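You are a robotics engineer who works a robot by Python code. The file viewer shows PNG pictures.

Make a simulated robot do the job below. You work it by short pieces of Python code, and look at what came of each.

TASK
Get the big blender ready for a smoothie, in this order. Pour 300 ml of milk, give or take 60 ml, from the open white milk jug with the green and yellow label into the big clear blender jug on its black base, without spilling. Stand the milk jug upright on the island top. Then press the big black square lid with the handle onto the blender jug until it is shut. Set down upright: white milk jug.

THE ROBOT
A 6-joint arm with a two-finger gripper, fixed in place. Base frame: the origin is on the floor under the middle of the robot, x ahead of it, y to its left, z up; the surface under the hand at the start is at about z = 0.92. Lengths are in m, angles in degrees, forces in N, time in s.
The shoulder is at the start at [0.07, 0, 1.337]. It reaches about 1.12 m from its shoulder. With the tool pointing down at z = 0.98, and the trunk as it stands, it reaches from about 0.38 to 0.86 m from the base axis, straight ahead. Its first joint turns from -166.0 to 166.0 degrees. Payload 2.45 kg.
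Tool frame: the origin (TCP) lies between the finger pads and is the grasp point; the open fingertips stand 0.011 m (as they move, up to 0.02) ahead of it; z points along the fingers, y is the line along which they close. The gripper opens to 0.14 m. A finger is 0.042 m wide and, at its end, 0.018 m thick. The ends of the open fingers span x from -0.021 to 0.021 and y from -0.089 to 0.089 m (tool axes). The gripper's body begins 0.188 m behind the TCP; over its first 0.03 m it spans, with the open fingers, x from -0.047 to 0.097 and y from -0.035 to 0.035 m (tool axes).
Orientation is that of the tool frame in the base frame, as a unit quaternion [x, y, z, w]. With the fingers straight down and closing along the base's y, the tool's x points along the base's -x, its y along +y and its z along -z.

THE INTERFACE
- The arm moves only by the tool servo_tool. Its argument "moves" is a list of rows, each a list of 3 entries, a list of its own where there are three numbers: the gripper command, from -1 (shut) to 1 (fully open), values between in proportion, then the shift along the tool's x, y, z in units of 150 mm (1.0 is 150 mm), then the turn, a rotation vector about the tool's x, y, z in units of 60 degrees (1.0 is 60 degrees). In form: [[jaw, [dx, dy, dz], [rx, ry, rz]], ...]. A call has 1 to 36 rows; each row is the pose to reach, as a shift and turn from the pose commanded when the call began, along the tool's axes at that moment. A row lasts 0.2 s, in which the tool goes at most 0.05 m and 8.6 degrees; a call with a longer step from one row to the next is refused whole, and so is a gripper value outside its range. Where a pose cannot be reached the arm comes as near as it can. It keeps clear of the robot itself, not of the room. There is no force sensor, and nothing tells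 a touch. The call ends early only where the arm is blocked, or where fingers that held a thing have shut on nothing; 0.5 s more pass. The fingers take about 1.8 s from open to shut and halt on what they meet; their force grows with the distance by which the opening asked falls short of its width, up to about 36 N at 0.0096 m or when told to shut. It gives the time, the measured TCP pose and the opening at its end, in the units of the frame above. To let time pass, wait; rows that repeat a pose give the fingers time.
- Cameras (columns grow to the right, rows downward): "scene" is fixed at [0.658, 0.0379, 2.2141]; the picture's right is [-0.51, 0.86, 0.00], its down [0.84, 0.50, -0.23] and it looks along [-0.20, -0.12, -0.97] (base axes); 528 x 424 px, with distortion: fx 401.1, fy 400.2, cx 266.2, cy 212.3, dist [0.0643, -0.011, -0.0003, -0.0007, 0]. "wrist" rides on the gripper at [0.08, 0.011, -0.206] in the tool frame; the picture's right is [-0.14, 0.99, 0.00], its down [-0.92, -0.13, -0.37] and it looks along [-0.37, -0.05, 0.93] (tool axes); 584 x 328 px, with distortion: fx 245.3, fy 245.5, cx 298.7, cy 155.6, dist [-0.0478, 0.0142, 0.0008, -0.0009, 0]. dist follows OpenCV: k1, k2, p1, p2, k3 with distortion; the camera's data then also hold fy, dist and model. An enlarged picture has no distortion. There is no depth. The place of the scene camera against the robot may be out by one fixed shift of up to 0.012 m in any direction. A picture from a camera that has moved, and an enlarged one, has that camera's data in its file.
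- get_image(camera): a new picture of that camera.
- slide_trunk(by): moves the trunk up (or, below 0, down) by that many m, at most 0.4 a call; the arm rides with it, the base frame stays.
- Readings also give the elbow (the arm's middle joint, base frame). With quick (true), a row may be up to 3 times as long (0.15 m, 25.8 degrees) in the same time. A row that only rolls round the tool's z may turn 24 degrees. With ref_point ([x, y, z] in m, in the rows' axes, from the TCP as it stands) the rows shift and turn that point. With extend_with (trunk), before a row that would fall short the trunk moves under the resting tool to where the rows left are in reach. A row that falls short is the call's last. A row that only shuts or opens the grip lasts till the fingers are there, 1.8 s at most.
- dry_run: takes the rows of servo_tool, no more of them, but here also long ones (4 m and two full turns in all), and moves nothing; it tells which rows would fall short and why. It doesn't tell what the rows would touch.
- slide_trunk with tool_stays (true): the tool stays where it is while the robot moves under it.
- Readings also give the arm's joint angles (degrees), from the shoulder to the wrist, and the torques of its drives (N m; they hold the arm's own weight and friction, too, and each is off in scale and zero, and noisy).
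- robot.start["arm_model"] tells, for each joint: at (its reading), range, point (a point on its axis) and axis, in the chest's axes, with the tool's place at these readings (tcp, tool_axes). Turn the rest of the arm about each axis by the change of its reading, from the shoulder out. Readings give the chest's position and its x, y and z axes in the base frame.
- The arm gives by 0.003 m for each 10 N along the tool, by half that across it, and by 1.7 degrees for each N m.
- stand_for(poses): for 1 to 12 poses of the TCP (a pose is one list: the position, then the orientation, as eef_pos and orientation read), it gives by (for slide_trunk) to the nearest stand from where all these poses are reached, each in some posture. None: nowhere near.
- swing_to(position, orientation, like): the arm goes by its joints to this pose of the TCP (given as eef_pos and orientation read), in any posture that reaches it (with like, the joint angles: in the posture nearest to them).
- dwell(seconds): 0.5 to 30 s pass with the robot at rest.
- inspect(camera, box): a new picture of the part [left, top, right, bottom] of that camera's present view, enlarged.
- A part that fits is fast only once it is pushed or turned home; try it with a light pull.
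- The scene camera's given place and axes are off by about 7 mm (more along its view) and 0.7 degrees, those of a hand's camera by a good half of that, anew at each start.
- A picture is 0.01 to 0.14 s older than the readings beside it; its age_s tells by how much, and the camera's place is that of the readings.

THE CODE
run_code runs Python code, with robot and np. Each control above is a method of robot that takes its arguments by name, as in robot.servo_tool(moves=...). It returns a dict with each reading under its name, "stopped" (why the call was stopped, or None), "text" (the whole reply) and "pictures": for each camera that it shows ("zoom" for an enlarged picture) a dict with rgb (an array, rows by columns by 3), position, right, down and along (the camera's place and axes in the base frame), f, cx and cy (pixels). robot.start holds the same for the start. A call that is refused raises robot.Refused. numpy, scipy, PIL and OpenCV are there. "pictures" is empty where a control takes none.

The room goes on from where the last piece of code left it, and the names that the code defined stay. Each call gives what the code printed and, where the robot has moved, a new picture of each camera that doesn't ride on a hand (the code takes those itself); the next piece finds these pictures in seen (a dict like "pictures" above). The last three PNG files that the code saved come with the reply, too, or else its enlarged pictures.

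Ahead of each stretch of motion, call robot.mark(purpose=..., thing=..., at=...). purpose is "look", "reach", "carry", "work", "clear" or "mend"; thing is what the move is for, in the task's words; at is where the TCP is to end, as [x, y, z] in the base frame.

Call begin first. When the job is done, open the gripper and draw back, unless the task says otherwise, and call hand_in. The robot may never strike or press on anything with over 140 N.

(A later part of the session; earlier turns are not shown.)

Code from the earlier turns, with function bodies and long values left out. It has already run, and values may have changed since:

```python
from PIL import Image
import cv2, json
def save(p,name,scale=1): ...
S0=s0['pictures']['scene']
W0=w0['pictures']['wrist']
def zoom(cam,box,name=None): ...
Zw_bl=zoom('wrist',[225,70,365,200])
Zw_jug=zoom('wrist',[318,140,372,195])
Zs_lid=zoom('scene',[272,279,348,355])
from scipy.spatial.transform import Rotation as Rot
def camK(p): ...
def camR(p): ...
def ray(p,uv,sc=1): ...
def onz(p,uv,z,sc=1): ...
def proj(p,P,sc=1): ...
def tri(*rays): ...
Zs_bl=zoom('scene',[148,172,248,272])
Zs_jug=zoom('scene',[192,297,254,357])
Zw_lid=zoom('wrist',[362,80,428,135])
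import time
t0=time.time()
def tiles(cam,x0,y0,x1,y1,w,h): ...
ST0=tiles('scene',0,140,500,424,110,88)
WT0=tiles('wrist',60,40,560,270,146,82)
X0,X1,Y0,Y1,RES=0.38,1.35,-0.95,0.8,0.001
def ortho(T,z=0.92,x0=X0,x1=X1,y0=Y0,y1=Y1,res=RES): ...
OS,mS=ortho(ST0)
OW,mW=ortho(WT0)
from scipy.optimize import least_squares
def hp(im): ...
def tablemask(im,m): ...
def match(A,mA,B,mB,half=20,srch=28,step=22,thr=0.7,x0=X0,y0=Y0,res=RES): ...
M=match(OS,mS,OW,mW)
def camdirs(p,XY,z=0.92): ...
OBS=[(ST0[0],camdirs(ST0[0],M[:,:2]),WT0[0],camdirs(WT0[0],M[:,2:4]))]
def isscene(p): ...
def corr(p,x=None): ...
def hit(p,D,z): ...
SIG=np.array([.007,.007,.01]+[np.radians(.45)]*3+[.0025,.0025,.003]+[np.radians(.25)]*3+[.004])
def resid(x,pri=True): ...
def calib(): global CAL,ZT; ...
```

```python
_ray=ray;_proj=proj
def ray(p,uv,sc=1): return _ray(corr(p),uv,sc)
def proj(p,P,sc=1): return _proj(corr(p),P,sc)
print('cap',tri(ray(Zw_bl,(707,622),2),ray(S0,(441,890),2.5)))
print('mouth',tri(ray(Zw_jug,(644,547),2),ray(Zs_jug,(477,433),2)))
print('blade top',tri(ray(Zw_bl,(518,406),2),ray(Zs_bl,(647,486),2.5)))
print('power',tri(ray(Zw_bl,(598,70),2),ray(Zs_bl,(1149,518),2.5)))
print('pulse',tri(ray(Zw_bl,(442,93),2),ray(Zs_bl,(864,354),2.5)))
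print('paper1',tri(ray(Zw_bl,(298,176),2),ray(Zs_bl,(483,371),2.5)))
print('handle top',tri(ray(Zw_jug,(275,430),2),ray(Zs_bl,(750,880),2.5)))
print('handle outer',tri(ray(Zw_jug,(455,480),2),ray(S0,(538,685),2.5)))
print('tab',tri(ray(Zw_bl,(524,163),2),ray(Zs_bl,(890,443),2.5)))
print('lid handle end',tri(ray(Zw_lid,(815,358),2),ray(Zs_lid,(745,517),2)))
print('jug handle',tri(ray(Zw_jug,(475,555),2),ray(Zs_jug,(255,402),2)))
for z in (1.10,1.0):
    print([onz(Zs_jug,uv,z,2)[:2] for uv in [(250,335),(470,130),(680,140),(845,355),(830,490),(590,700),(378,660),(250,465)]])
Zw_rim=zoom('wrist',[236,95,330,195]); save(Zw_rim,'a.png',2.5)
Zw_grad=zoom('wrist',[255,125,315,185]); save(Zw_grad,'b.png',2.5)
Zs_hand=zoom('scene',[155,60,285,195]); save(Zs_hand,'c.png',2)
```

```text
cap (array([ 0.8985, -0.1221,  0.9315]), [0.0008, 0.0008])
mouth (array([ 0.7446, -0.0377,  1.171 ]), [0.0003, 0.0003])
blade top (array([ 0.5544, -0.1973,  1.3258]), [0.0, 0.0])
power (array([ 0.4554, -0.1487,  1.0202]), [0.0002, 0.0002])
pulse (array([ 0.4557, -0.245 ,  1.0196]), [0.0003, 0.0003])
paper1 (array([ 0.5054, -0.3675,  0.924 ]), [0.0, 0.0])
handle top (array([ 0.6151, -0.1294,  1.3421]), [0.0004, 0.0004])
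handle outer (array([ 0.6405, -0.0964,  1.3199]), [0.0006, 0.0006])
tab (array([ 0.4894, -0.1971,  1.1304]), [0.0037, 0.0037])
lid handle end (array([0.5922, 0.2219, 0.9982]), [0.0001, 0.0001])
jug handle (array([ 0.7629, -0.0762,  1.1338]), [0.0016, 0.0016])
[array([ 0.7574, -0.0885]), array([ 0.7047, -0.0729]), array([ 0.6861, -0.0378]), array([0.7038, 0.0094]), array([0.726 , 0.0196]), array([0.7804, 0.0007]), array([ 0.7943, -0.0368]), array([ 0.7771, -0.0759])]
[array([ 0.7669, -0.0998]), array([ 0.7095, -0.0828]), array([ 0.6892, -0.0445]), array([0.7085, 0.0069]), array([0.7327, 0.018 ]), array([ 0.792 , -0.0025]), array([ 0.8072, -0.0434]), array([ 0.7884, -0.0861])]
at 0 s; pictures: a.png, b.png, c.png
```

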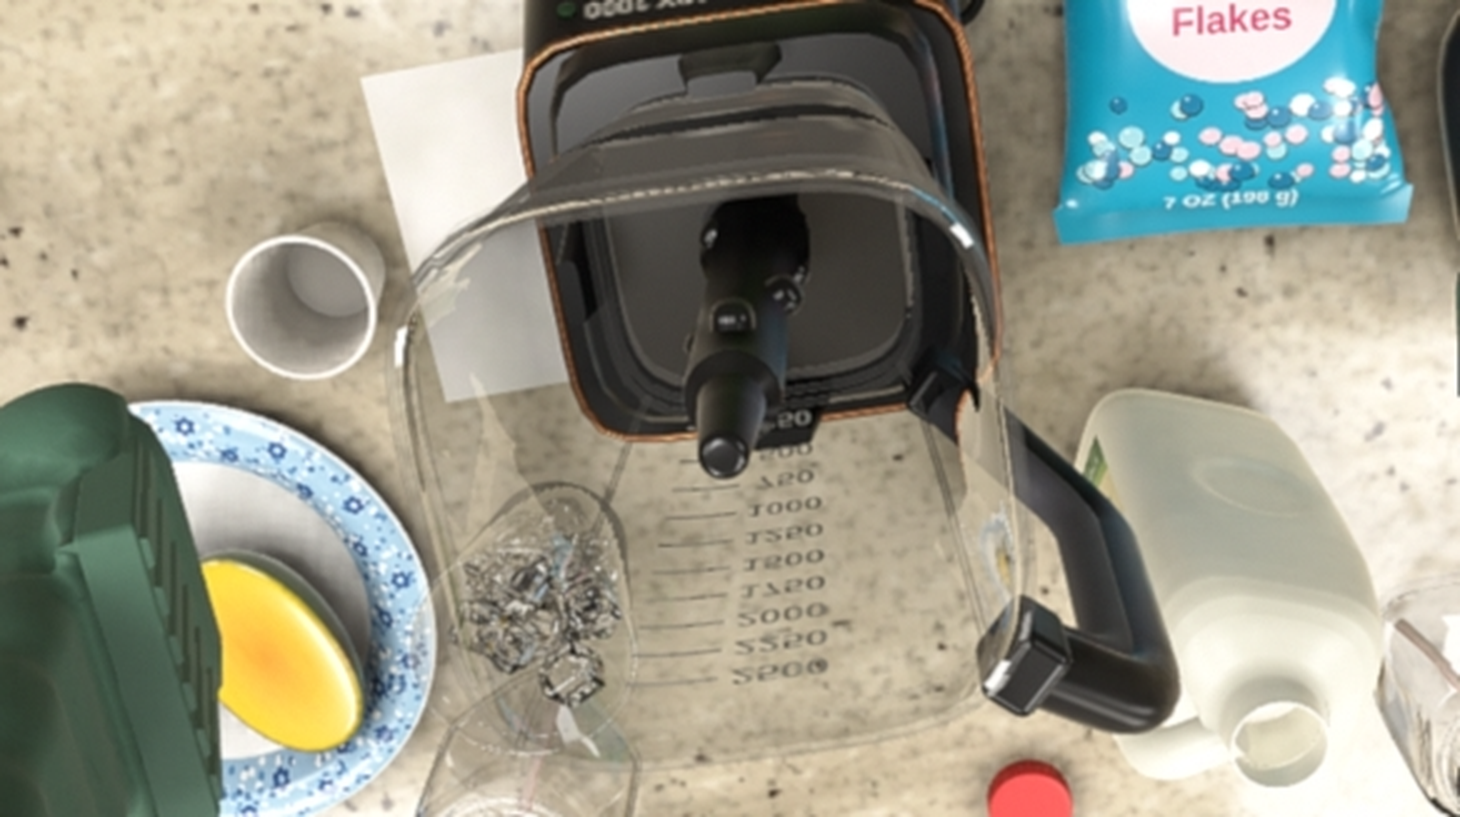

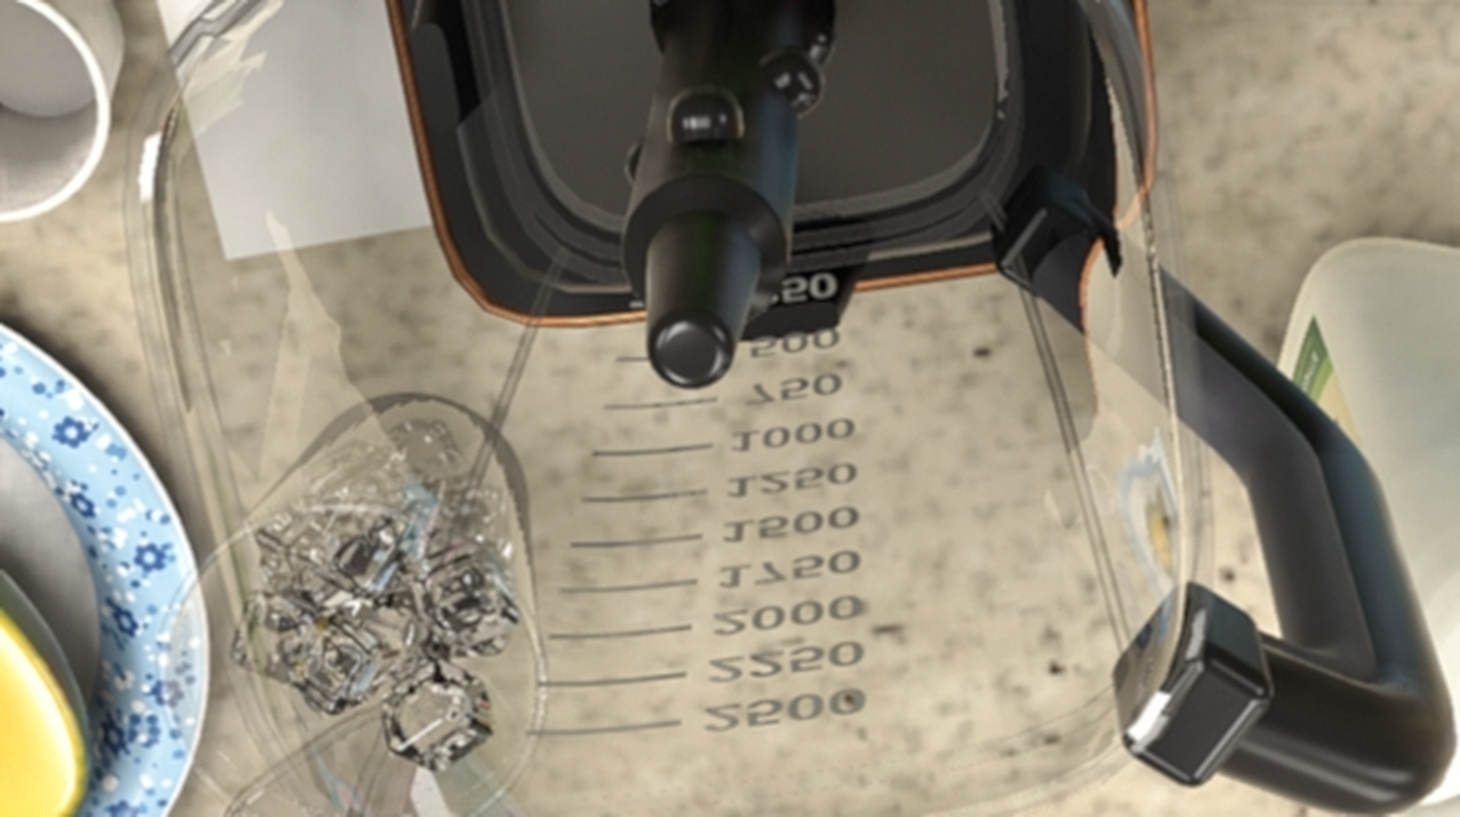

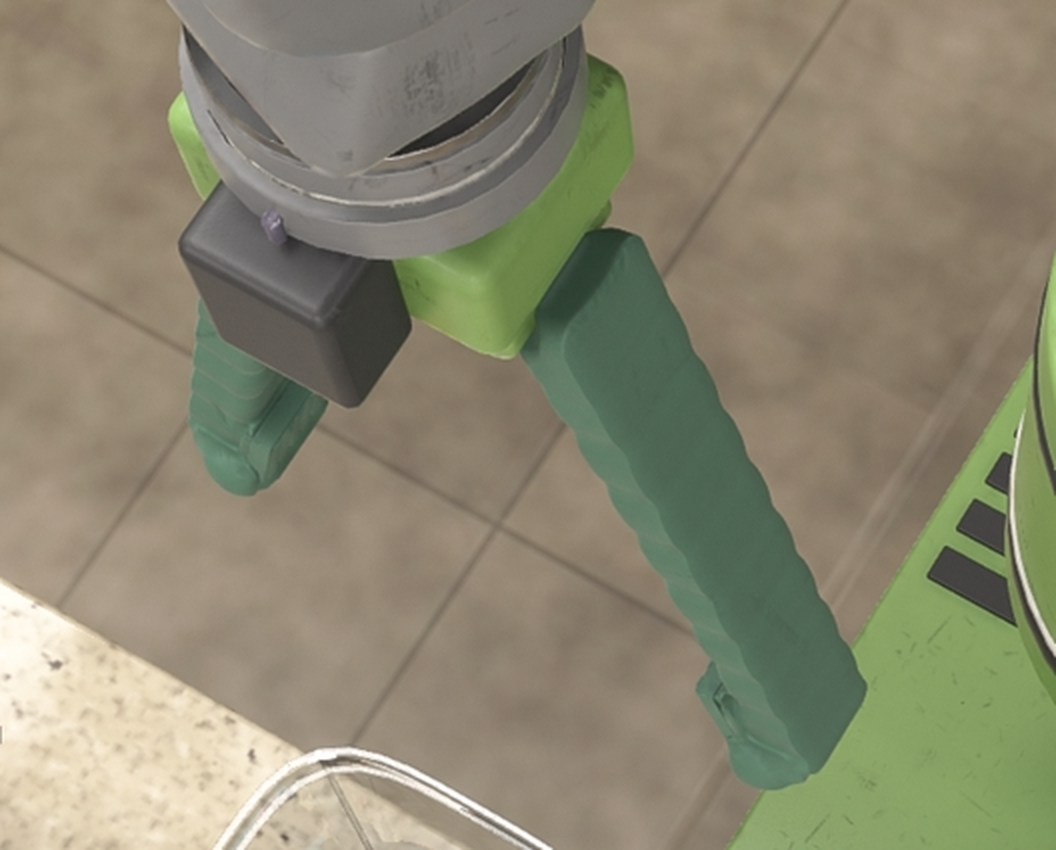

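```python
st=robot.start
def pose(r): return np.array(r['eef_pos'],float),Rot.from_quat(r['orientation']).as_matrix()
P0,R0=pose(st)
def toolray(p,uv,sc,P,R):
    o,v=ray(p,uv,sc);return R.T@(o-P),R.T@v
for nm,uv in [('Rpad tip in',(746,258)),('Rpad back in',(750,346)),('Rpad back out',(764,346)),('R finger in',(770,350)),('R finger in2',(778,650)),('R out',(810,258)),('R out2',(855,410)),('R out3',(930,650)),('Lpad tip',(404,318)),('Lpad back in',(422,390)),('L fin in',(412,390)),('L out',(365,322)),('L out2',(240,650))]:
    o,v=toolray(W0,uv,2,P0,R0);print(nm,o+v*(0.02-o[0])/v[0])
rimpx=[(590,72),(537,77),(488,101),(450,132),(410,180),(335,290),(262,400),(232,457),(219,505),(221,562),(248,615),(285,652),(335,687),(450,760),(570,832),(625,857),(672,868),(1036,385),(1017,327),(985,283),(935,243),(820,175),(700,108),(640,83)]
for z in (1.335,1.345):
    Q=np.array([onz(Zs_bl,uv,z,2.5)[:2] for uv in rimpx]);print(z,Q.min(0),Q.max(0),(Q.min(0)+Q.max(0))/2,Q.max(0)-Q.min(0))
def draw(p,polys,name,sc=2,closed=True):
    im=cv2.resize(np.asarray(p['rgb']).astype(np.uint8),None,fx=sc,fy=sc,interpolation=cv2.INTER_CUBIC)
    cols=[(255,0,0),(0,200,0),(0,80,255),(255,0,255),(0,220,220),(255,160,0)]
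    for k,P in enumerate(polys):
        uv=proj(p,P,sc)
        if len(uv)==1: cv2.circle(im,tuple(int(round(a)) for a in uv[0]),3,cols[k%6],1)
        else: cv2.polylines(im,[np.round(np.clip(uv,-5000,5000)*16).astype(np.int32)],closed,cols[k%6],1,cv2.LINE_AA,4)
    Image.fromarray(im).save(name)
draw(Zw_rim,[np.array([onz(Zs_bl,uv,z,2.5) for uv in rimpx]) for z in (1.335,1.345)],'a.png',2.5)
Zw_f1=zoom('wrist',[160,135,240,215]); save(Zw_f1,'b.png',2)
Zw_f2=zoom('wrist',[355,110,435,190]); save(Zw_f2,'c.png',2)
```

```text
Rpad tip in [ 0.02    0.0636 -0.0188]
Rpad back in [ 0.02    0.0426 -0.0936]
Rpad back out [ 0.02    0.0459 -0.0946]
R finger in [ 0.02    0.0465 -0.0971]
R finger in2 [ 0.02    0.0234 -0.169 ]
R out [ 0.02    0.0848 -0.0293]
R out2 [ 0.02    0.0535 -0.1259]
R out3 [ 0.02    0.0396 -0.171 ]
Lpad tip [ 0.02   -0.0689 -0.0361]
Lpad back in [ 0.02   -0.0426 -0.0948]
L fin in [ 0.02   -0.0455 -0.0941]
L out [ 0.02   -0.0848 -0.0346]
L out2 [ 0.02   -0.0458 -0.1623]
1.335 [ 0.4786 -0.2756] [ 0.6255 -0.1356] [ 0.5521 -0.2056] [0.1469 0.1401]
1.345 [ 0.4806 -0.2721] [ 0.6258 -0.1336] [ 0.5532 -0.2028] [0.1452 0.1385]
at 0 s; pictures: a.png, b.png, c.png
```

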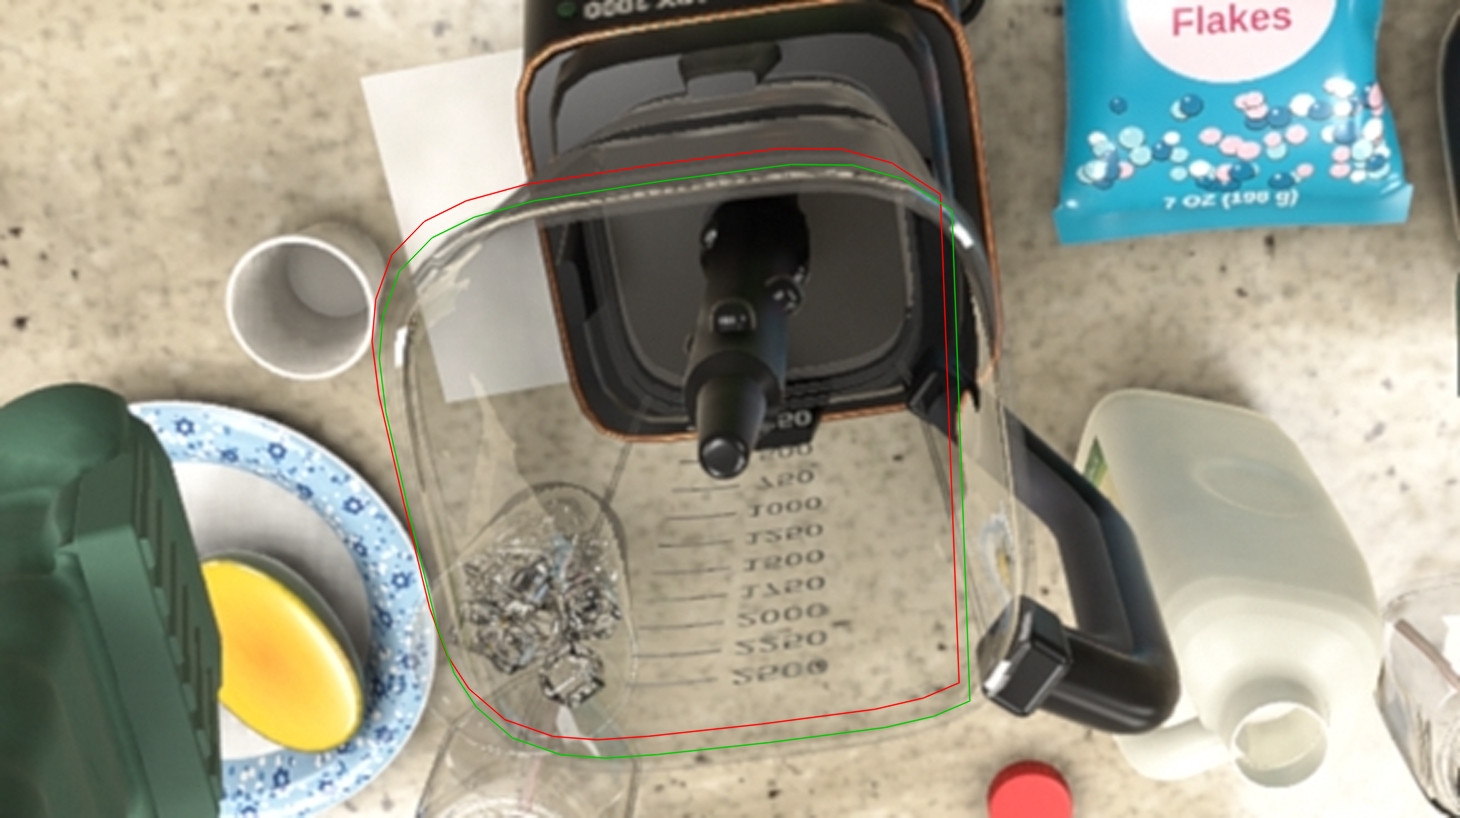

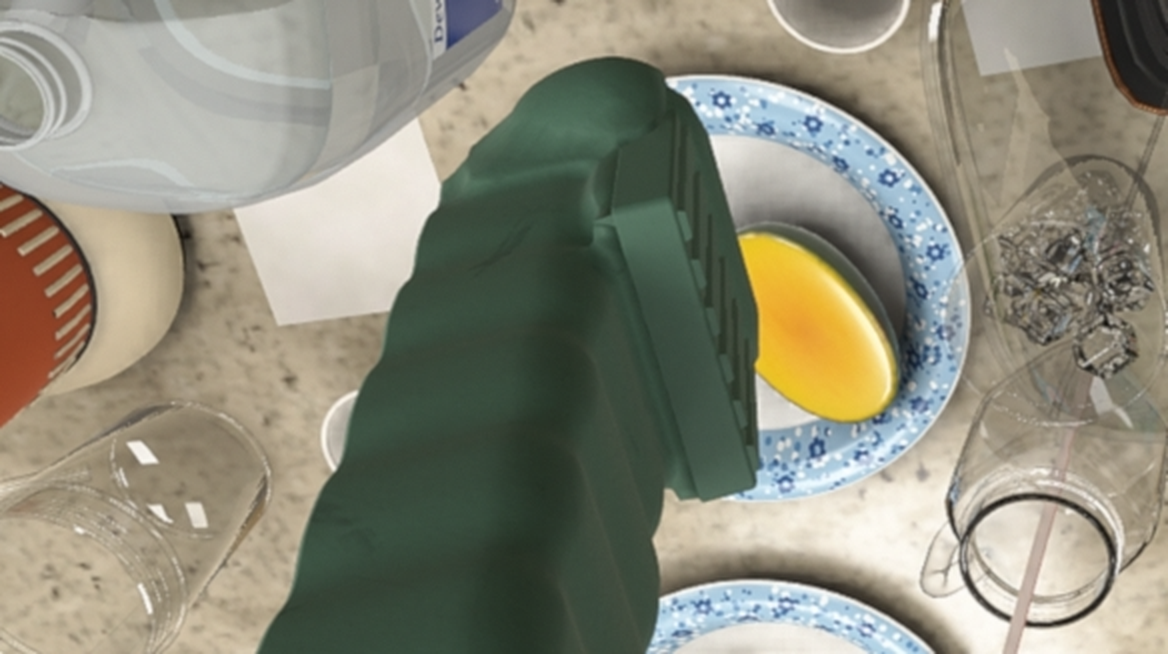

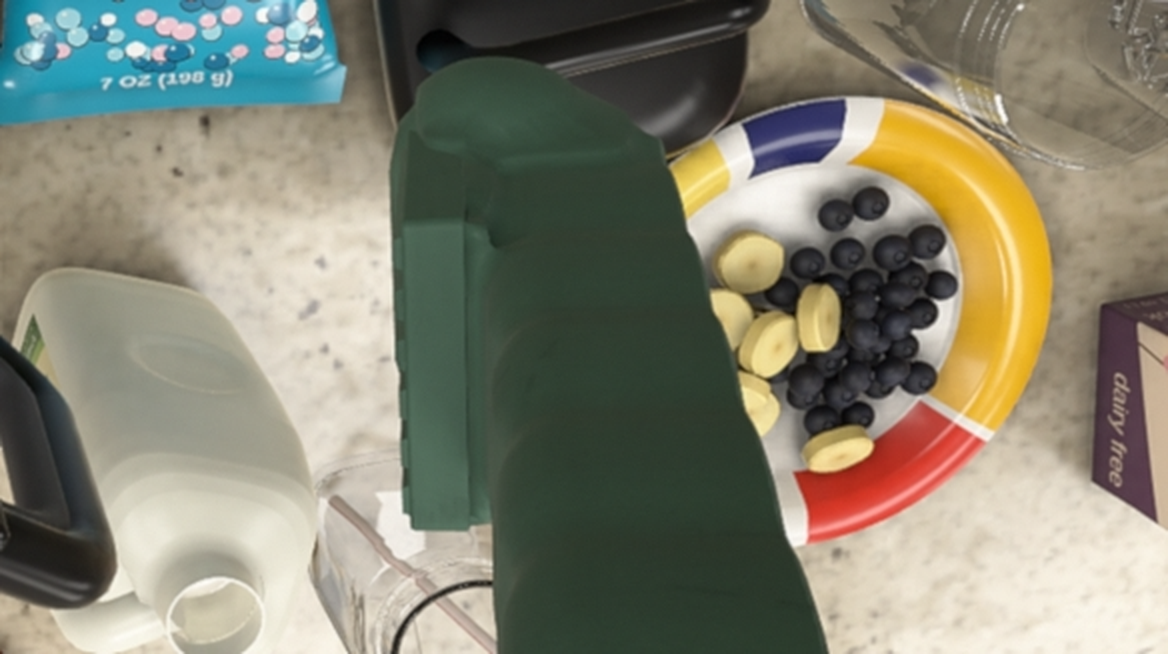

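```python
AM=st['arm_model'];Q0=np.array(AM['at']);RNG=np.array(AM['range']);CH=np.array([0.04,0.0005,1.337])
AX=np.array(AM['axis'],float);PT=np.array(AM['point'],float);ACT=[0,1,3,4,5,6]
def rotm(a,t):
    a=np.array(a,float);a=a/np.linalg.norm(a);K=np.array([[0,-a[2],a[1]],[a[2],0,-a[0]],[-a[1],a[0],0]]);t=np.radians(t)
    return np.eye(3)+np.sin(t)*K+(1-np.cos(t))*K@K
def fk(q,full=False):
    R=np.eye(3);t=np.zeros(3);pts=[]
    for i in range(7):
        pts.append(R@PT[i]+t+CH)
        if i==2: continue
        Ri=rotm(AX[i],q[i]-Q0[i]);t=t+R@(PT[i]-Ri@PT[i]);R=R@Ri
    p=R@np.array(AM['tcp'])+t+CH;Rt=R@np.array(AM['tool_axes']).T
    return (p,Rt,np.array(pts)) if full else (p,Rt)
def ik(p,R,q0):
    def f(x):
        q=np.zeros(7);q[ACT]=x;a,b=fk(q);return np.r_[(a-p)*1000,Rot.from_matrix(R.T@b).as_rotvec()*300]
    s=least_squares(f,np.array(q0,float)[ACT],method='lm');q=np.zeros(7);q[ACT]=s.x
    return q,float(np.linalg.norm(s.fun))
Rz=lambda a:rotm([0,0,1],a);Rx=lambda a:rotm([1,0,0],a);Ry=lambda a:rotm([0,1,0],a)
RUP=np.array([[0,0,1.],[0,-1,0],[1,0,0]]).T  # tool x up, z ahead
def side(yaw,pitch=0,roll=0): return Rz(yaw)@Ry(pitch)@Rx(roll)@RUP
def sup(c,a,n,yaw,z,N=64):
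    t=np.linspace(0,2*np.pi,N,endpoint=False);r=a/(np.abs(np.cos(t))**n+np.abs(np.sin(t))**n)**(1/n)
    return np.c_[c[0]+r*np.cos(t+np.radians(yaw)),c[1]+r*np.sin(t+np.radians(yaw)),np.full(N,z)]
JC=np.array([0.7446,-0.0377])
pl=[sup(JC,0.049,4.5,-22,0.935),sup(JC,0.049,4.5,-22,1.03),sup(JC,0.049,4.5,-22,1.085),sup(JC,0.019,2,0,1.171)]
draw(Zs_jug,pl,'a.png');draw(Zw_jug,pl,'b.png')
qg,e=ik(np.r_[JC,1.03],side(-22),[-14,70,0,120,144,97,0]);print(qg,e)
print(ik(np.r_[JC,1.03],side(-22),[-14,70,0,120,-144,97,0]))
for yaw in (-70,-80,-90):
    print(yaw,ik(np.array([0.73,-0.2,1.42]),side(yaw,0,85),[-14,50,0,80,np.sign(qg[4])*90,97,0]))
Zs_f=zoom('scene',[235,152,280,192]); save(Zs_f,'c.png',2)
```

```text
[-12.1801  73.6954   0.     115.8009 214.5493  97.8517   5.3784] 2.724738279261526e-13
(array([ -12.1801,   73.6954,    0.    ,  115.8009, -145.4507,   97.8517,    5.3784]), 2.343760690449171e-13)
-70 (array([ -10.3098,  119.0937,    0.    ,  280.7965,  -82.5363,  443.8041, -415.5054]), 2.6550475630261937e-13)
-80 (array([ -10.7398,  114.4366,    0.    ,  292.4443,   89.4946,  269.4679, -228.1178]), 8.195761954115654e-13)
-90 (array([-10.2584,  46.0795,   0.    ,  77.1128, -84.3408,  98.5719,  28.6258]), 6.754490201387499e-14)
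at 0 s; pictures: a.png, b.png, c.png
```

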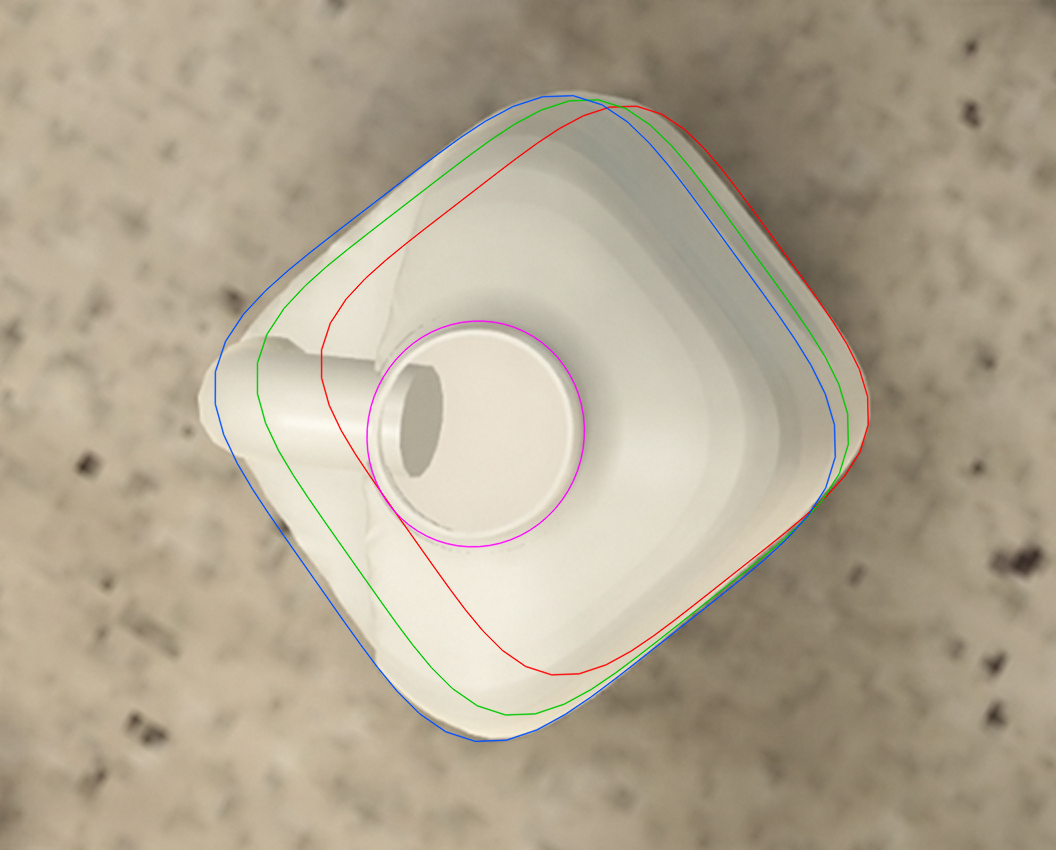

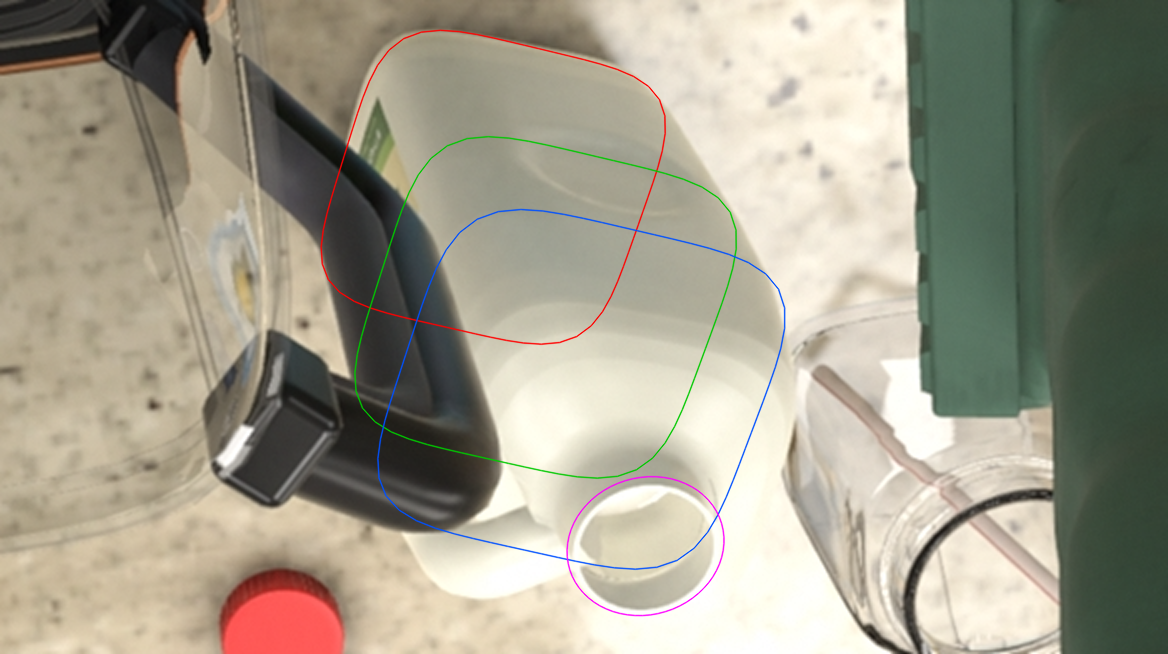

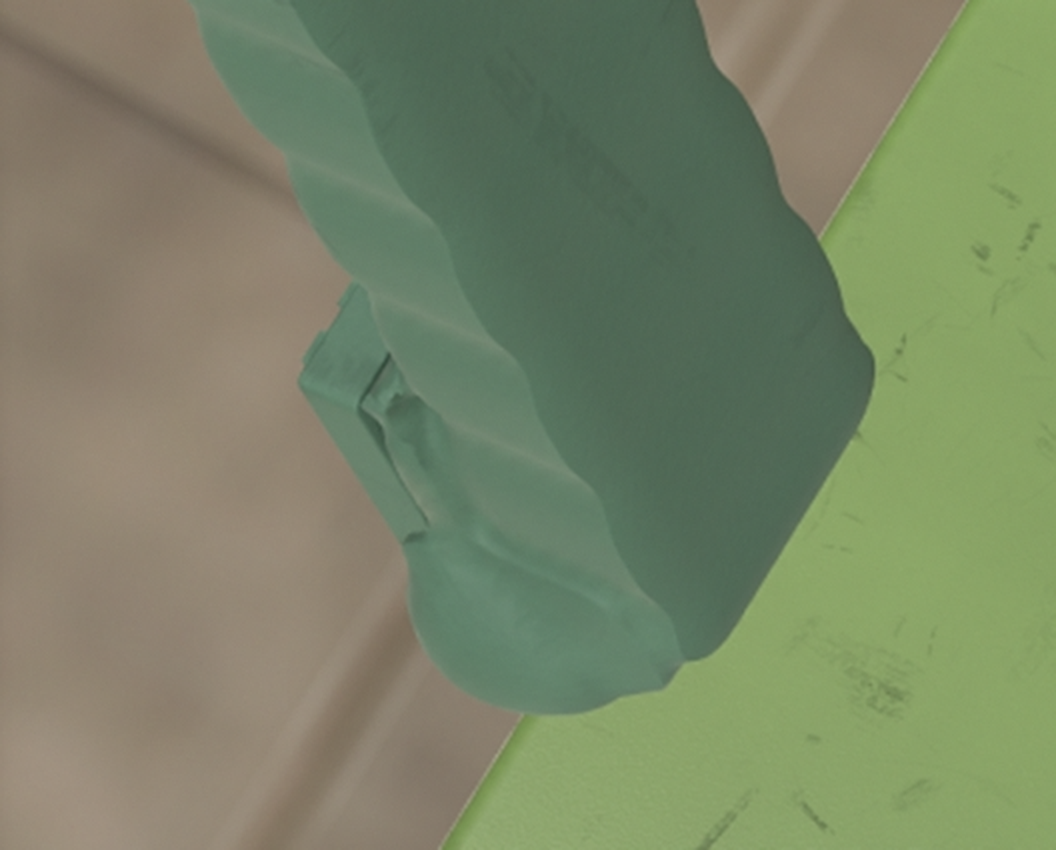

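```python
for w in (0.008,0.012,0.016,0.02):
    print('w',w)
    for nm,p,uv,sg in [('S rear in',Zs_f,(300,380),-1),('S rear out',Zs_f,(358,407),-1),('S front in',Zs_f,(405,545),-1),('W rear in',Zw_f2,(412,528),1),('W rear out',Zw_f2,(470,528),1),('W bend in',Zw_f2,(404,220),1),('W bend out',Zw_f2,(465,220),1),('W front',Zw_f2,(412,135),1),('WL rear in',Zw_f1,(755,488),1),('WL bend in',Zw_f1,(669,198),1),('WL front',Zw_f1,(672,110),1),('W rear in -x',Zw_f2,(412,528),-1),('WL rear in -x',Zw_f1,(755,488),-1)]:
        o,v=toolray(p,uv,2,P0,R0);print('  ',nm,o+v*(sg*w-o[0])/v[0])
```

```text
w 0.008
   S rear in [-0.008   0.0551 -0.0072]
   S rear out [-0.008   0.0603 -0.0086]
   S front in [-0.008   0.0636  0.0195]
   W rear in [ 0.008   0.0484 -0.073 ]
   W rear out [ 0.008   0.0523 -0.0741]
   W bend in [ 0.008   0.0685 -0.0032]
   W bend out [ 0.008   0.0742 -0.0058]
   W front [0.008  0.0786 0.0276]
   WL rear in [ 0.008  -0.0466 -0.0738]
   WL bend in [ 0.008  -0.0762 -0.0053]
   WL front [ 0.008  -0.0867  0.0273]
   W rear in -x [-0.008   0.0571 -0.0428]
   WL rear in -x [-0.008  -0.0595 -0.0438]
w 0.012
   S rear in [-0.012   0.0582 -0.0212]
   S rear out [-0.012   0.0633 -0.0226]
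   S front in [-0.012   0.0665  0.0048]
   W rear in [ 0.012   0.0462 -0.0805]
   W rear out [ 0.012   0.0499 -0.0816]
   W bend in [ 0.012   0.0652 -0.0147]
   W bend out [ 0.012   0.0705 -0.0171]
   W front [0.012  0.0747 0.0144]
   WL rear in [ 0.012  -0.0434 -0.0813]
   WL bend in [ 0.012  -0.0713 -0.0166]
   WL front [ 0.012  -0.0812  0.0141]
   W rear in -x [-0.012   0.0593 -0.0352]
   WL rear in -x [-0.012  -0.0627 -0.0363]
w 0.016
   S rear in [-0.016   0.0613 -0.0353]
   S rear out [-0.016   0.0663 -0.0367]
   S front in [-0.016   0.0694 -0.0098]
   W rear in [ 0.016   0.044  -0.0881]
   W rear out [ 0.016   0.0475 -0.0891]
   W bend in [ 0.016   0.0619 -0.0262]
   W bend out [ 0.016   0.0669 -0.0285]
   W front [0.016  0.0708 0.0011]
   WL rear in [ 0.016  -0.0402 -0.0888]
   WL bend in [ 0.016  -0.0664 -0.028 ]
   WL front [ 0.016  -0.0757  0.0008]
   W rear in -x [-0.016   0.0615 -0.0277]
   WL rear in -x [-0.016  -0.0659 -0.0288]
w 0.02
   S rear in [-0.02    0.0644 -0.0494]
   S rear out [-0.02    0.0693 -0.0507]
   S front in [-0.02    0.0723 -0.0245]
   W rear in [ 0.02    0.0418 -0.0956]
   W rear out [ 0.02    0.0451 -0.0966]
   W bend in [ 0.02    0.0585 -0.0377]
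   W bend out [ 0.02    0.0632 -0.0399]
   W front [ 0.02    0.0669 -0.0122]
   WL rear in [ 0.02   -0.037  -0.0963]
   WL bend in [ 0.02   -0.0615 -0.0394]
   WL front [ 0.02   -0.0702 -0.0124]
   W rear in -x [-0.02    0.0636 -0.0201]
   WL rear in -x [-0.02   -0.0692 -0.0213]
at 0 s; pictures: none, as the robot has not moved
```

```python
from scipy.interpolate import CubicSpline, PchipInterpolator
from scipy.spatial.transform import RotationSpline, Slerp
def handpts(gap=0.14):
    P=[]
    for z in np.linspace(-0.19,0.015,12):
        yo=0.04+(gap/2+0.021-0.04)*(z+0.19)/0.19;yi=yo-0.024
        P+=[(x,s*y,z) for x in(-.021,.021) for s in(-1,1) for y in(yo,yi)]
    P+=[(x,y,z) for x in(-.05,0,.1) for y in(-.04,.04) for z in(-.188,-.23)]
    P+=[(.048*np.cos(a),.055*np.sin(a),z) for a in np.linspace(0,6.28,9) for z in(-.26,-.32,-.365)]
    return np.array(P)
def dbox(P,lo,hi,r=0):
    lo=np.array(lo,float);hi=np.array(hi,float);lo[:2]+=r;hi[:2]-=r
    d=np.maximum(lo-P,P-hi);dxy=np.linalg.norm(np.maximum(d[:,:2],0),axis=1)+np.minimum(d[:,:2].max(1),0)-r
    d=np.c_[dxy,d[:,2]];return np.linalg.norm(np.maximum(d,0),axis=1)+np.minimum(d.max(1),0)
def dcap(P,a,b,r):
    a=np.array(a);b=np.array(b);t=np.clip((P-a)@(b-a)/((b-a)@(b-a)),0,1);return np.linalg.norm(P-a-t[:,None]*(b-a),axis=1)-r
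def clear(P,jug=True):
    d={'bl':dbox(P,(.48,-.272,.9),(.628,-.124,1.358),.03).min(),
       'hd':min(dcap(P,(.615,-.13,1.335),(.642,-.097,1.32),.016).min(),dcap(P,(.642,-.097,1.32),(.642,-.097,1.15),.016).min()),
       'base':dbox(P,(.435,-.29,.9),(.648,-.105,1.1),.02).min(),
       'lid':dbox(P,(.52,.09,.9),(.685,.25,1.01),.03).min(),'bag':dbox(P,(.44,-.08,.9),(.64,.09,.97)).min(),
       'jar':dbox(P,(.805,.05,.9),(.92,.15,1.13),.01).min(),'tall':dbox(P,(.42,.27,.9),(.72,.5,1.15),.03).min()}
    if jug: d['jug']=dbox((P-np.r_[JC,0])@Rz(-22),(-.05,-.05,.9),(.05,.05,1.172),.02).min()
    return d
def armpts(q,gap=0.14):
    p,R,J=fk(q,True);P=handpts(gap)@R.T+p
    return P,J
def show(Q,gap=0.14,jug=True,extra=None,every=1):
    pp=None
    for k,q in enumerate(Q):
        p,R=fk(q);P,J=armpts(q,gap)
        if extra is not None: P=np.r_[P,extra@R.T+p]
        c=clear(P,jug);m=min(c,key=c.get)
        fa=min(clear(np.linspace(J[4],J[5],8),jug).values())-0.055
        s=(0,0) if pp is None else (np.linalg.norm(p-pp[0]),np.degrees(Rot.from_matrix(pp[1].T@R).magnitude()));pp=(p,R)
        if k%every==0 or k==len(Q)-1: print(k,np.round(q[ACT]),np.round(p,3),np.round(R[:,2],2),m,round(c[m],3),'fa',round(fa,3),'step',round(s[0],3),round(s[1],1))
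YAW,PITCH=-22,10
u=Rz(YAW)[:,0];lft=Rz(YAW)[:,1]
Rg=side(YAW,PITCH);Pg=np.r_[JC,1.022]+0.012*u
Ppre=Pg-0.10*u+0.012*lft+np.array([0,0,0.045]);Rpre=side(YAW-2,15)
qpre,e=ik(Ppre,Rpre,[-14,70,0,120,-144,97,0]);print(qpre,e,ik(Pg,Rg,qpre))
show([Q0+(qpre-Q0)*s for s in np.linspace(0,1,25)])
```

```text
[ -22.6508   56.2234    0.      133.6701 -134.8074   81.8977    7.2605] 2.6747516833976247e-13 (array([ -10.8254,   66.8606,    0.    ,  118.7302, -147.5805,   84.7171,    3.0499]), 3.0090004181779847e-13)
0 [ 21.   5.  67.   0. 108. -21.] [ 0.468 -0.155  1.587] [ 0.  0. -1.] bl 0.214 fa 0.469 step 0 0
1 [ 20.   7.  70.  -6. 107. -20.] [ 0.468 -0.173  1.555] [-0.1  -0.07 -0.99] bl 0.178 fa 0.442 step 0.036 6.7
2 [ 18.   9.  72. -11. 106. -19.] [ 0.467 -0.189  1.527] [-0.19 -0.14 -0.97] bl 0.14 fa 0.413 step 0.033 6.8
3 [ 16.  11.  75. -17. 105. -18.] [ 0.466 -0.205  1.501] [-0.27 -0.21 -0.94] bl 0.104 fa 0.384 step 0.03 6.8
4 [ 14.  13.  78. -22. 104. -17.] [ 0.465 -0.221  1.478] [-0.34 -0.3  -0.89] bl 0.072 fa 0.35 step 0.027 6.9
5 [ 12.  16.  81. -28. 103. -15.] [ 0.465 -0.235  1.459] [-0.41 -0.38 -0.83] bl 0.046 fa 0.312 step 0.024 7.0
6 [ 10.  18.  83. -34. 102. -14.] [ 0.466 -0.249  1.443] [-0.45 -0.47 -0.76] bl 0.029 fa 0.274 step 0.021 7.2
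7 [  9.  20.  86. -39. 101. -13.] [ 0.47  -0.261  1.429] [-0.48 -0.56 -0.68] bl 0.022 fa 0.237 step 0.019 7.3
8 [  7.  22.  89. -45. 100. -12.] [ 0.477 -0.272  1.418] [-0.48 -0.64 -0.59] bl 0.015 fa 0.202 step 0.017 7.4
9 [  5.  24.  92. -51.  98. -11.] [ 0.487 -0.28   1.408] [-0.47 -0.73 -0.5 ] bl 0.003 fa 0.171 step 0.016 7.5
10 [  3.  26.  95. -56.  97.  -9.] [ 0.5   -0.286  1.399] [-0.44 -0.8  -0.41] bl -0.005 fa 0.144 step 0.017 7.6
11 [  1.  28.  97. -62.  96.  -8.] [ 0.516 -0.289  1.39 ] [-0.38 -0.87 -0.32] bl -0.017 fa 0.121 step 0.019 7.8
12 [ -1.  31. 100. -67.  95.  -7.] [ 0.535 -0.289  1.381] [-0.31 -0.92 -0.23] bl -0.026 fa 0.099 step 0.021 7.9
13 [ -2.  33. 103. -73.  94.  -6.] [ 0.556 -0.284  1.37 ] [-0.22 -0.96 -0.15] bl -0.04 fa 0.086 step 0.024 8.0
14 [ -4.  35. 106. -79.  93.  -5.] [ 0.578 -0.275  1.357] [-0.11 -0.99 -0.09] bl -0.055 fa 0.084 step 0.027 8.1
15 [ -6.  37. 109. -84.  92.  -3.] [ 0.601 -0.262  1.342] [ 0.01 -1.   -0.03] bl -0.067 fa 0.092 step 0.031 8.2
16 [ -8.  39. 111. -90.  91.  -2.] [ 0.624 -0.245  1.323] [ 0.13 -0.99  0.01] bl -0.068 fa 0.108 step 0.034 8.3
17 [-10.  41. 114. -95.  90.  -1.] [ 0.646 -0.223  1.302] [ 0.26 -0.97  0.03] bl -0.067 fa 0.128 step 0.037 8.4
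18 [ -12.   43.  117. -101.   89.    0.] [ 0.665 -0.197  1.277] [ 0.38 -0.92  0.04] bl -0.055 fa 0.148 step 0.041 8.5
19 [ -13.   46.  120. -107.   87.    1.] [ 0.68  -0.168  1.248] [ 0.5  -0.86  0.03] bl -0.04 fa 0.13 step 0.044 8.6
20 [ -15.   48.  123. -112.   86.    2.] [ 0.691 -0.136  1.216] [ 0.61 -0.79  0.  ] bl -0.028 fa 0.112 step 0.046 8.6
21 [ -17.   50.  125. -118.   85.    4.] [ 0.695 -0.101  1.182] [ 0.71 -0.7  -0.04] bl -0.009 fa 0.099 step 0.049 8.7
22 [ -19.   52.  128. -124.   84.    5.] [ 0.693 -0.065  1.145] [ 0.79 -0.6  -0.1 ] jug -0.029 fa 0.09 step 0.051 8.7
23 [ -21.   54.  131. -129.   83.    6.] [ 0.684 -0.029  1.106] [ 0.85 -0.5  -0.18] base -0.0 fa 0.089 step 0.054 8.8
24 [ -23.   56.  134. -135.   82.    7.] [0.668 0.006 1.067] [ 0.88 -0.39 -0.26] base 0.021 fa 0.095 step 0.056 8.8
at 0 s; pictures: none, as the robot has not moved
```

```python
from math import comb
def bez(C,s):
    C=np.array(C,float);n=len(C)-1;return sum(comb(n,i)*s**i*(1-s)**(n-i)*C[i] for i in range(n+1))
def timed(f,dp,da,ein=3,eout=3,N=400):
    S=np.linspace(0,1,N);W=[f(s) for s in S]
    d=np.array([0]+[(( np.linalg.norm(b[0]-a[0])/dp)**4+(np.degrees(Rot.from_matrix(a[1].T@b[1]).magnitude())/da)**4)**.25 for a,b in zip(W,W[1:])]).cumsum()
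    L=d[-1];n=1
    while True:
        k=np.arange(1,n+1);v=np.minimum(1,np.minimum(k/(ein+1),(n+1-k)/(eout+1)))
        if v.sum()>=L: break
        n+=1
    c=v.cumsum()/v.sum()*L
    return [f(float(np.interp(x,d+S*1e-9,S))) for x in c]
def ikpath(W,q):
    Q=[]
    for w in W:
        q,e=ik(w[0],w[1],q);Q.append(q)
        if e>0.1 or (q[ACT]<RNG[ACT,0]+2).any() or (q[ACT]>RNG[ACT,1]-2).any(): print('!!',len(Q)-1,e,q)
    return Q
Ppre=Pg-0.115*u+0.012*lft+np.array([0,0,0.05])
CP=[[.4677,-.1554,1.587,-50,90,130],[.58,-.02,1.50,-50,62,90],[.615,.06,1.40,-48,40,25],[.60,.065,1.16,-32,22,0],[*Ppre,-24,15,0]]
def f1(s):
    c=bez(CP,s);return c[:3],side(*c[3:])
W1=timed(f1,0.045,8.0,2,2);Q1=ikpath(W1,Q0);show(Q1)
```

```text
0 [ 20.   4.  69.  -1. 106. -22.] [ 0.473 -0.149  1.583] [ 0.02 -0.02 -1.  ] bl 0.211 fa 0.468 step 0 0
1 [ 17.   2.  72.  -2. 102. -23.] [ 0.484 -0.136  1.574] [ 0.05 -0.05 -1.  ] bl 0.205 fa 0.466 step 0.019 4.9
2 [ 12.   0.  77.  -5.  97. -25.] [ 0.498 -0.117  1.561] [ 0.09 -0.11 -0.99] bl 0.195 fa 0.46 step 0.027 7.5
3 [  7.  -1.  81.  -8.  91. -27.] [ 0.511 -0.1    1.548] [ 0.13 -0.16 -0.98] bl 0.182 fa 0.452 step 0.025 7.6
4 [  3.  -2.  85. -11.  87. -29.] [ 0.523 -0.085  1.534] [ 0.17 -0.2  -0.96] bl 0.17 fa 0.441 step 0.024 7.6
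5 [ -1.  -3.  89. -15.  82. -31.] [ 0.534 -0.07   1.52 ] [ 0.21 -0.25 -0.95] bl 0.159 fa 0.43 step 0.023 7.6
6 [ -5.  -4.  93. -18.  78. -33.] [ 0.544 -0.056  1.505] [ 0.25 -0.29 -0.93] bl 0.148 fa 0.418 step 0.022 7.6
7 [ -9.  -4.  96. -22.  74. -34.] [ 0.552 -0.043  1.49 ] [ 0.28 -0.32 -0.9 ] bl 0.138 fa 0.407 step 0.022 7.7
8 [-12.  -4. 100. -26.  71. -35.] [ 0.56  -0.031  1.474] [ 0.32 -0.36 -0.88] bl 0.129 fa 0.396 step 0.022 7.7
9 [-15.  -4. 104. -31.  68. -36.] [ 0.568 -0.02   1.458] [ 0.36 -0.39 -0.85] bl 0.121 fa 0.385 step 0.021 7.7
10 [-18.  -3. 107. -35.  65. -37.] [ 0.574 -0.009  1.44 ] [ 0.39 -0.42 -0.82] bl 0.115 fa 0.374 step 0.022 7.7
11 [-21.  -2. 111. -40.  62. -37.] [0.58  0.    1.421] [ 0.43 -0.45 -0.79] bl 0.11 fa 0.363 step 0.022 7.7
12 [-23.  -1. 114. -46.  59. -37.] [0.586 0.009 1.401] [ 0.46 -0.47 -0.75] bl 0.108 fa 0.352 step 0.022 7.6
13 [-26.   0. 117. -51.  57. -36.] [0.591 0.017 1.38 ] [ 0.5  -0.49 -0.72] bl 0.104 fa 0.342 step 0.023 7.6
14 [-28.   2. 121. -58.  55. -34.] [0.595 0.024 1.358] [ 0.54 -0.5  -0.68] bl 0.099 fa 0.332 step 0.024 7.6
15 [-29.   5. 124. -65.  54. -32.] [0.6   0.031 1.334] [ 0.57 -0.51 -0.64] bl 0.095 fa 0.322 step 0.025 7.6
16 [-31.   8. 128. -73.  53. -28.] [0.604 0.036 1.308] [ 0.61 -0.52 -0.6 ] bl 0.091 fa 0.302 step 0.027 7.5
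17 [-32.  12. 131. -81.  53. -24.] [0.608 0.04  1.28 ] [ 0.65 -0.52 -0.55] bl 0.087 fa 0.261 step 0.028 7.4
18 [-33.  16. 134. -90.  54. -18.] [0.612 0.042 1.25 ] [ 0.69 -0.52 -0.51] hd 0.081 fa 0.219 step 0.03 7.3
19 [-33.  22. 136. -99.  57. -12.] [0.616 0.043 1.218] [ 0.73 -0.51 -0.46] hd 0.072 fa 0.176 step 0.033 7.1
20 [ -33.   29.  138. -109.   61.   -6.] [0.621 0.041 1.183] [ 0.77 -0.49 -0.41] hd 0.059 fa 0.135 step 0.035 6.8
21 [ -32.   38.  138. -117.   67.    0.] [0.628 0.037 1.146] [ 0.81 -0.47 -0.36] hd 0.045 fa 0.101 step 0.038 6.3
22 [ -29.   47.  138. -125.   75.    5.] [0.638 0.028 1.108] [ 0.85 -0.43 -0.31] hd 0.035 fa 0.085 step 0.04 5.6
23 [ -26.   53.  136. -130.   80.    8.] [0.648 0.018 1.083] [ 0.87 -0.41 -0.27] base 0.028 fa 0.089 step 0.028 3.2
24 [ -24.   56.  136. -133.   82.    8.] [0.654 0.012 1.072] [ 0.88 -0.39 -0.26] base 0.022 fa 0.095 step 0.014 1.4
at 0 s; pictures: none, as the robot has not moved
```

```python
CMD=[np.array([0.4675,-0.1553,1.5871]),Rot.from_quat([0,1,0,0]).as_matrix()]
LOG=[]
def rows(W,jaw):
    J=np.broadcast_to(np.array(jaw,float),(len(W),))
    return [[float(j),(CMD[1].T@(w[0]-CMD[0])/0.15).tolist(),(np.degrees(Rot.from_matrix(CMD[1].T@w[1]).as_rotvec())/60).tolist()] for w,j in zip(W,J)]
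def go(W,jaw):
    global last,QN
    r=robot.servo_tool(moves=rows(W,jaw));last=r;LOG.append(r);QN=np.array(r['joint angles'])
    p,R=pose(r)
    print(r['text'].split('elbow')[0].replace('\n',' | '),'stopped:',r['stopped'],'chest',r['chest position'],list(r['pictures']))
    print('  err mm',(p-W[-1][0])*1000,'deg',np.degrees(Rot.from_matrix(R@W[-1][1].T).as_rotvec()))
    if r['stopped'] is None: CMD[0],CMD[1]=np.array(W[-1][0]),np.array(W[-1][1])
    else: print(r['text']);CMD[0],CMD[1]=p,R
    return r
SMID=0.70
Wa=timed(lambda s:f1(s*SMID),0.045,8.0,2,1);print(len(Wa),Wa[-1][0])
d=robot.dry_run(moves=rows(Wa,1));print(d['text'])
```

```text
20 [0.6143 0.0427 1.2315]
every row is in reach
at 0 s; pictures: scene
```

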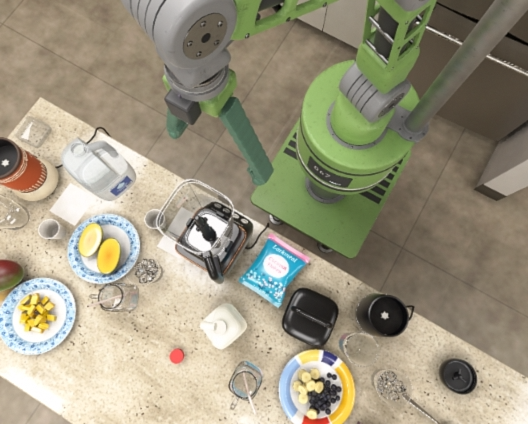

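```python
BOXL=[180,208,238,262]
L0=zoom('scene',BOXL)
robot.mark(purpose='reach',thing='white milk jug',at=Pg.tolist())
r=go(Wa,1)
W1p=robot.get_image(camera='wrist')['pictures']['wrist'];save(W1p,'a.png',2.5)
```

```text
time: 4.7 | eef_pos: [0.615, 0.0419, 1.231] | orientation: [0.779, -0.365, 0.502, 0.092] | finger_gap: 0.1398 | joint angles: [-32.8, 19.6, 0.0, 135.2, -96.2, 55.1, -14.2] | joint torques: [0.56, -18.36, 2.06, -5.47, -0.13, 1.13, 0.02] |  stopped: None chest [0.0405, 0.001, 1.3376] []
  err mm [ 0.7464 -0.843  -0.5379] deg [ 0.1686 -0.1387  0.2098]
at 5 s; pictures: scene, a.png
```

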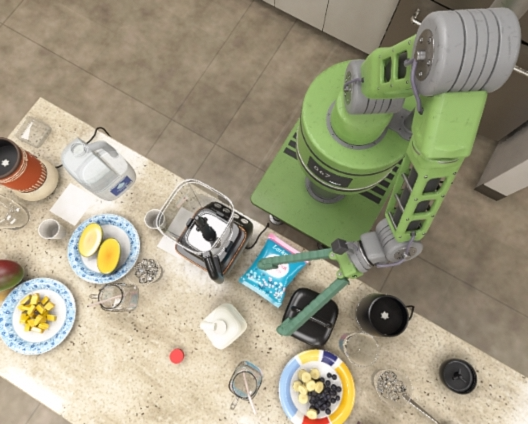

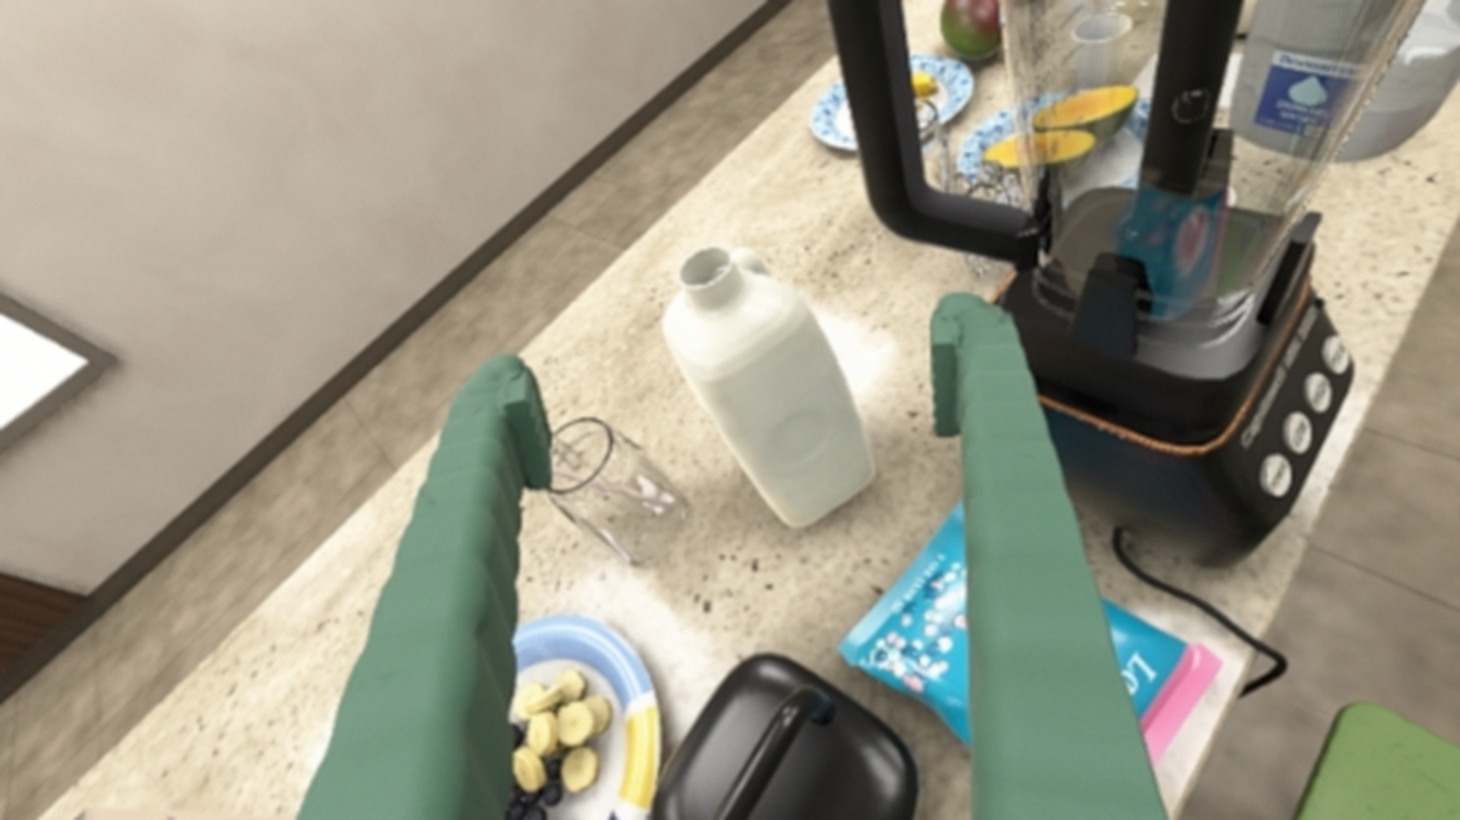

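```python
WT1=tiles('wrist',190,60,584,328,200,112)
OW1,mW1=ortho(WT1)
M1=match(OS,mS,OW1,mW1,half=16,step=12,thr=0.65);print(len(M1),np.median(M1[:,2:4]-M1[:,:2],0))
OBS.append((ST0[0],camdirs(ST0[0],M1[:,:2]),WT1[0],camdirs(WT1[0],M1[:,2:4])))
print('before',[(np.median(r.reshape(-1,2),0)*0.6) for r in resid(CAL,False)])
calib()
Z1_jug=zoom('wrist',[250,92,365,217]);save(Z1_jug,'a.png',2.5)
Z1_bl=zoom('wrist',[400,40,545,165]);save(Z1_bl,'b.png',2.5)
Z1_top=zoom('wrist',[255,95,345,160]);save(Z1_top,'c.png',2)
Z1_lid=zoom('wrist',[255,255,375,328])
print('mouth',tri(ray(Zw_jug,(644,547),2),ray(Zs_jug,(477,433),2)))
print('blade top',tri(ray(Zw_bl,(518,406),2),ray(Zs_bl,(647,486),2.5)))
```

```text
723 [-0.0099  0.0074]
before [array([-0.0074,  0.0076]), array([-3.9289, -0.937 ])]
scene [ 0.0055 -0.0051  0.0039] [0.3943 0.2329 0.1528] wrist [0.0028 0.0005 0.0016] [0.2635 0.5789 0.2377] z 0.9220130178559007
sd [0.0013 0.0015 0.0018 0.0004 0.0009 0.0005 0.0003 0.0005 0.0024 0.0001 0.0003 0.0006 0.002 ]
[(272, 0.09), (723, 0.08)]
mouth (array([ 0.7444, -0.0359,  1.1723]), [0.0004, 0.0004])
blade top (array([ 0.5545, -0.1947,  1.3269]), [0.0001, 0.0001])
at 5 s; pictures: a.png, b.png, c.png
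```

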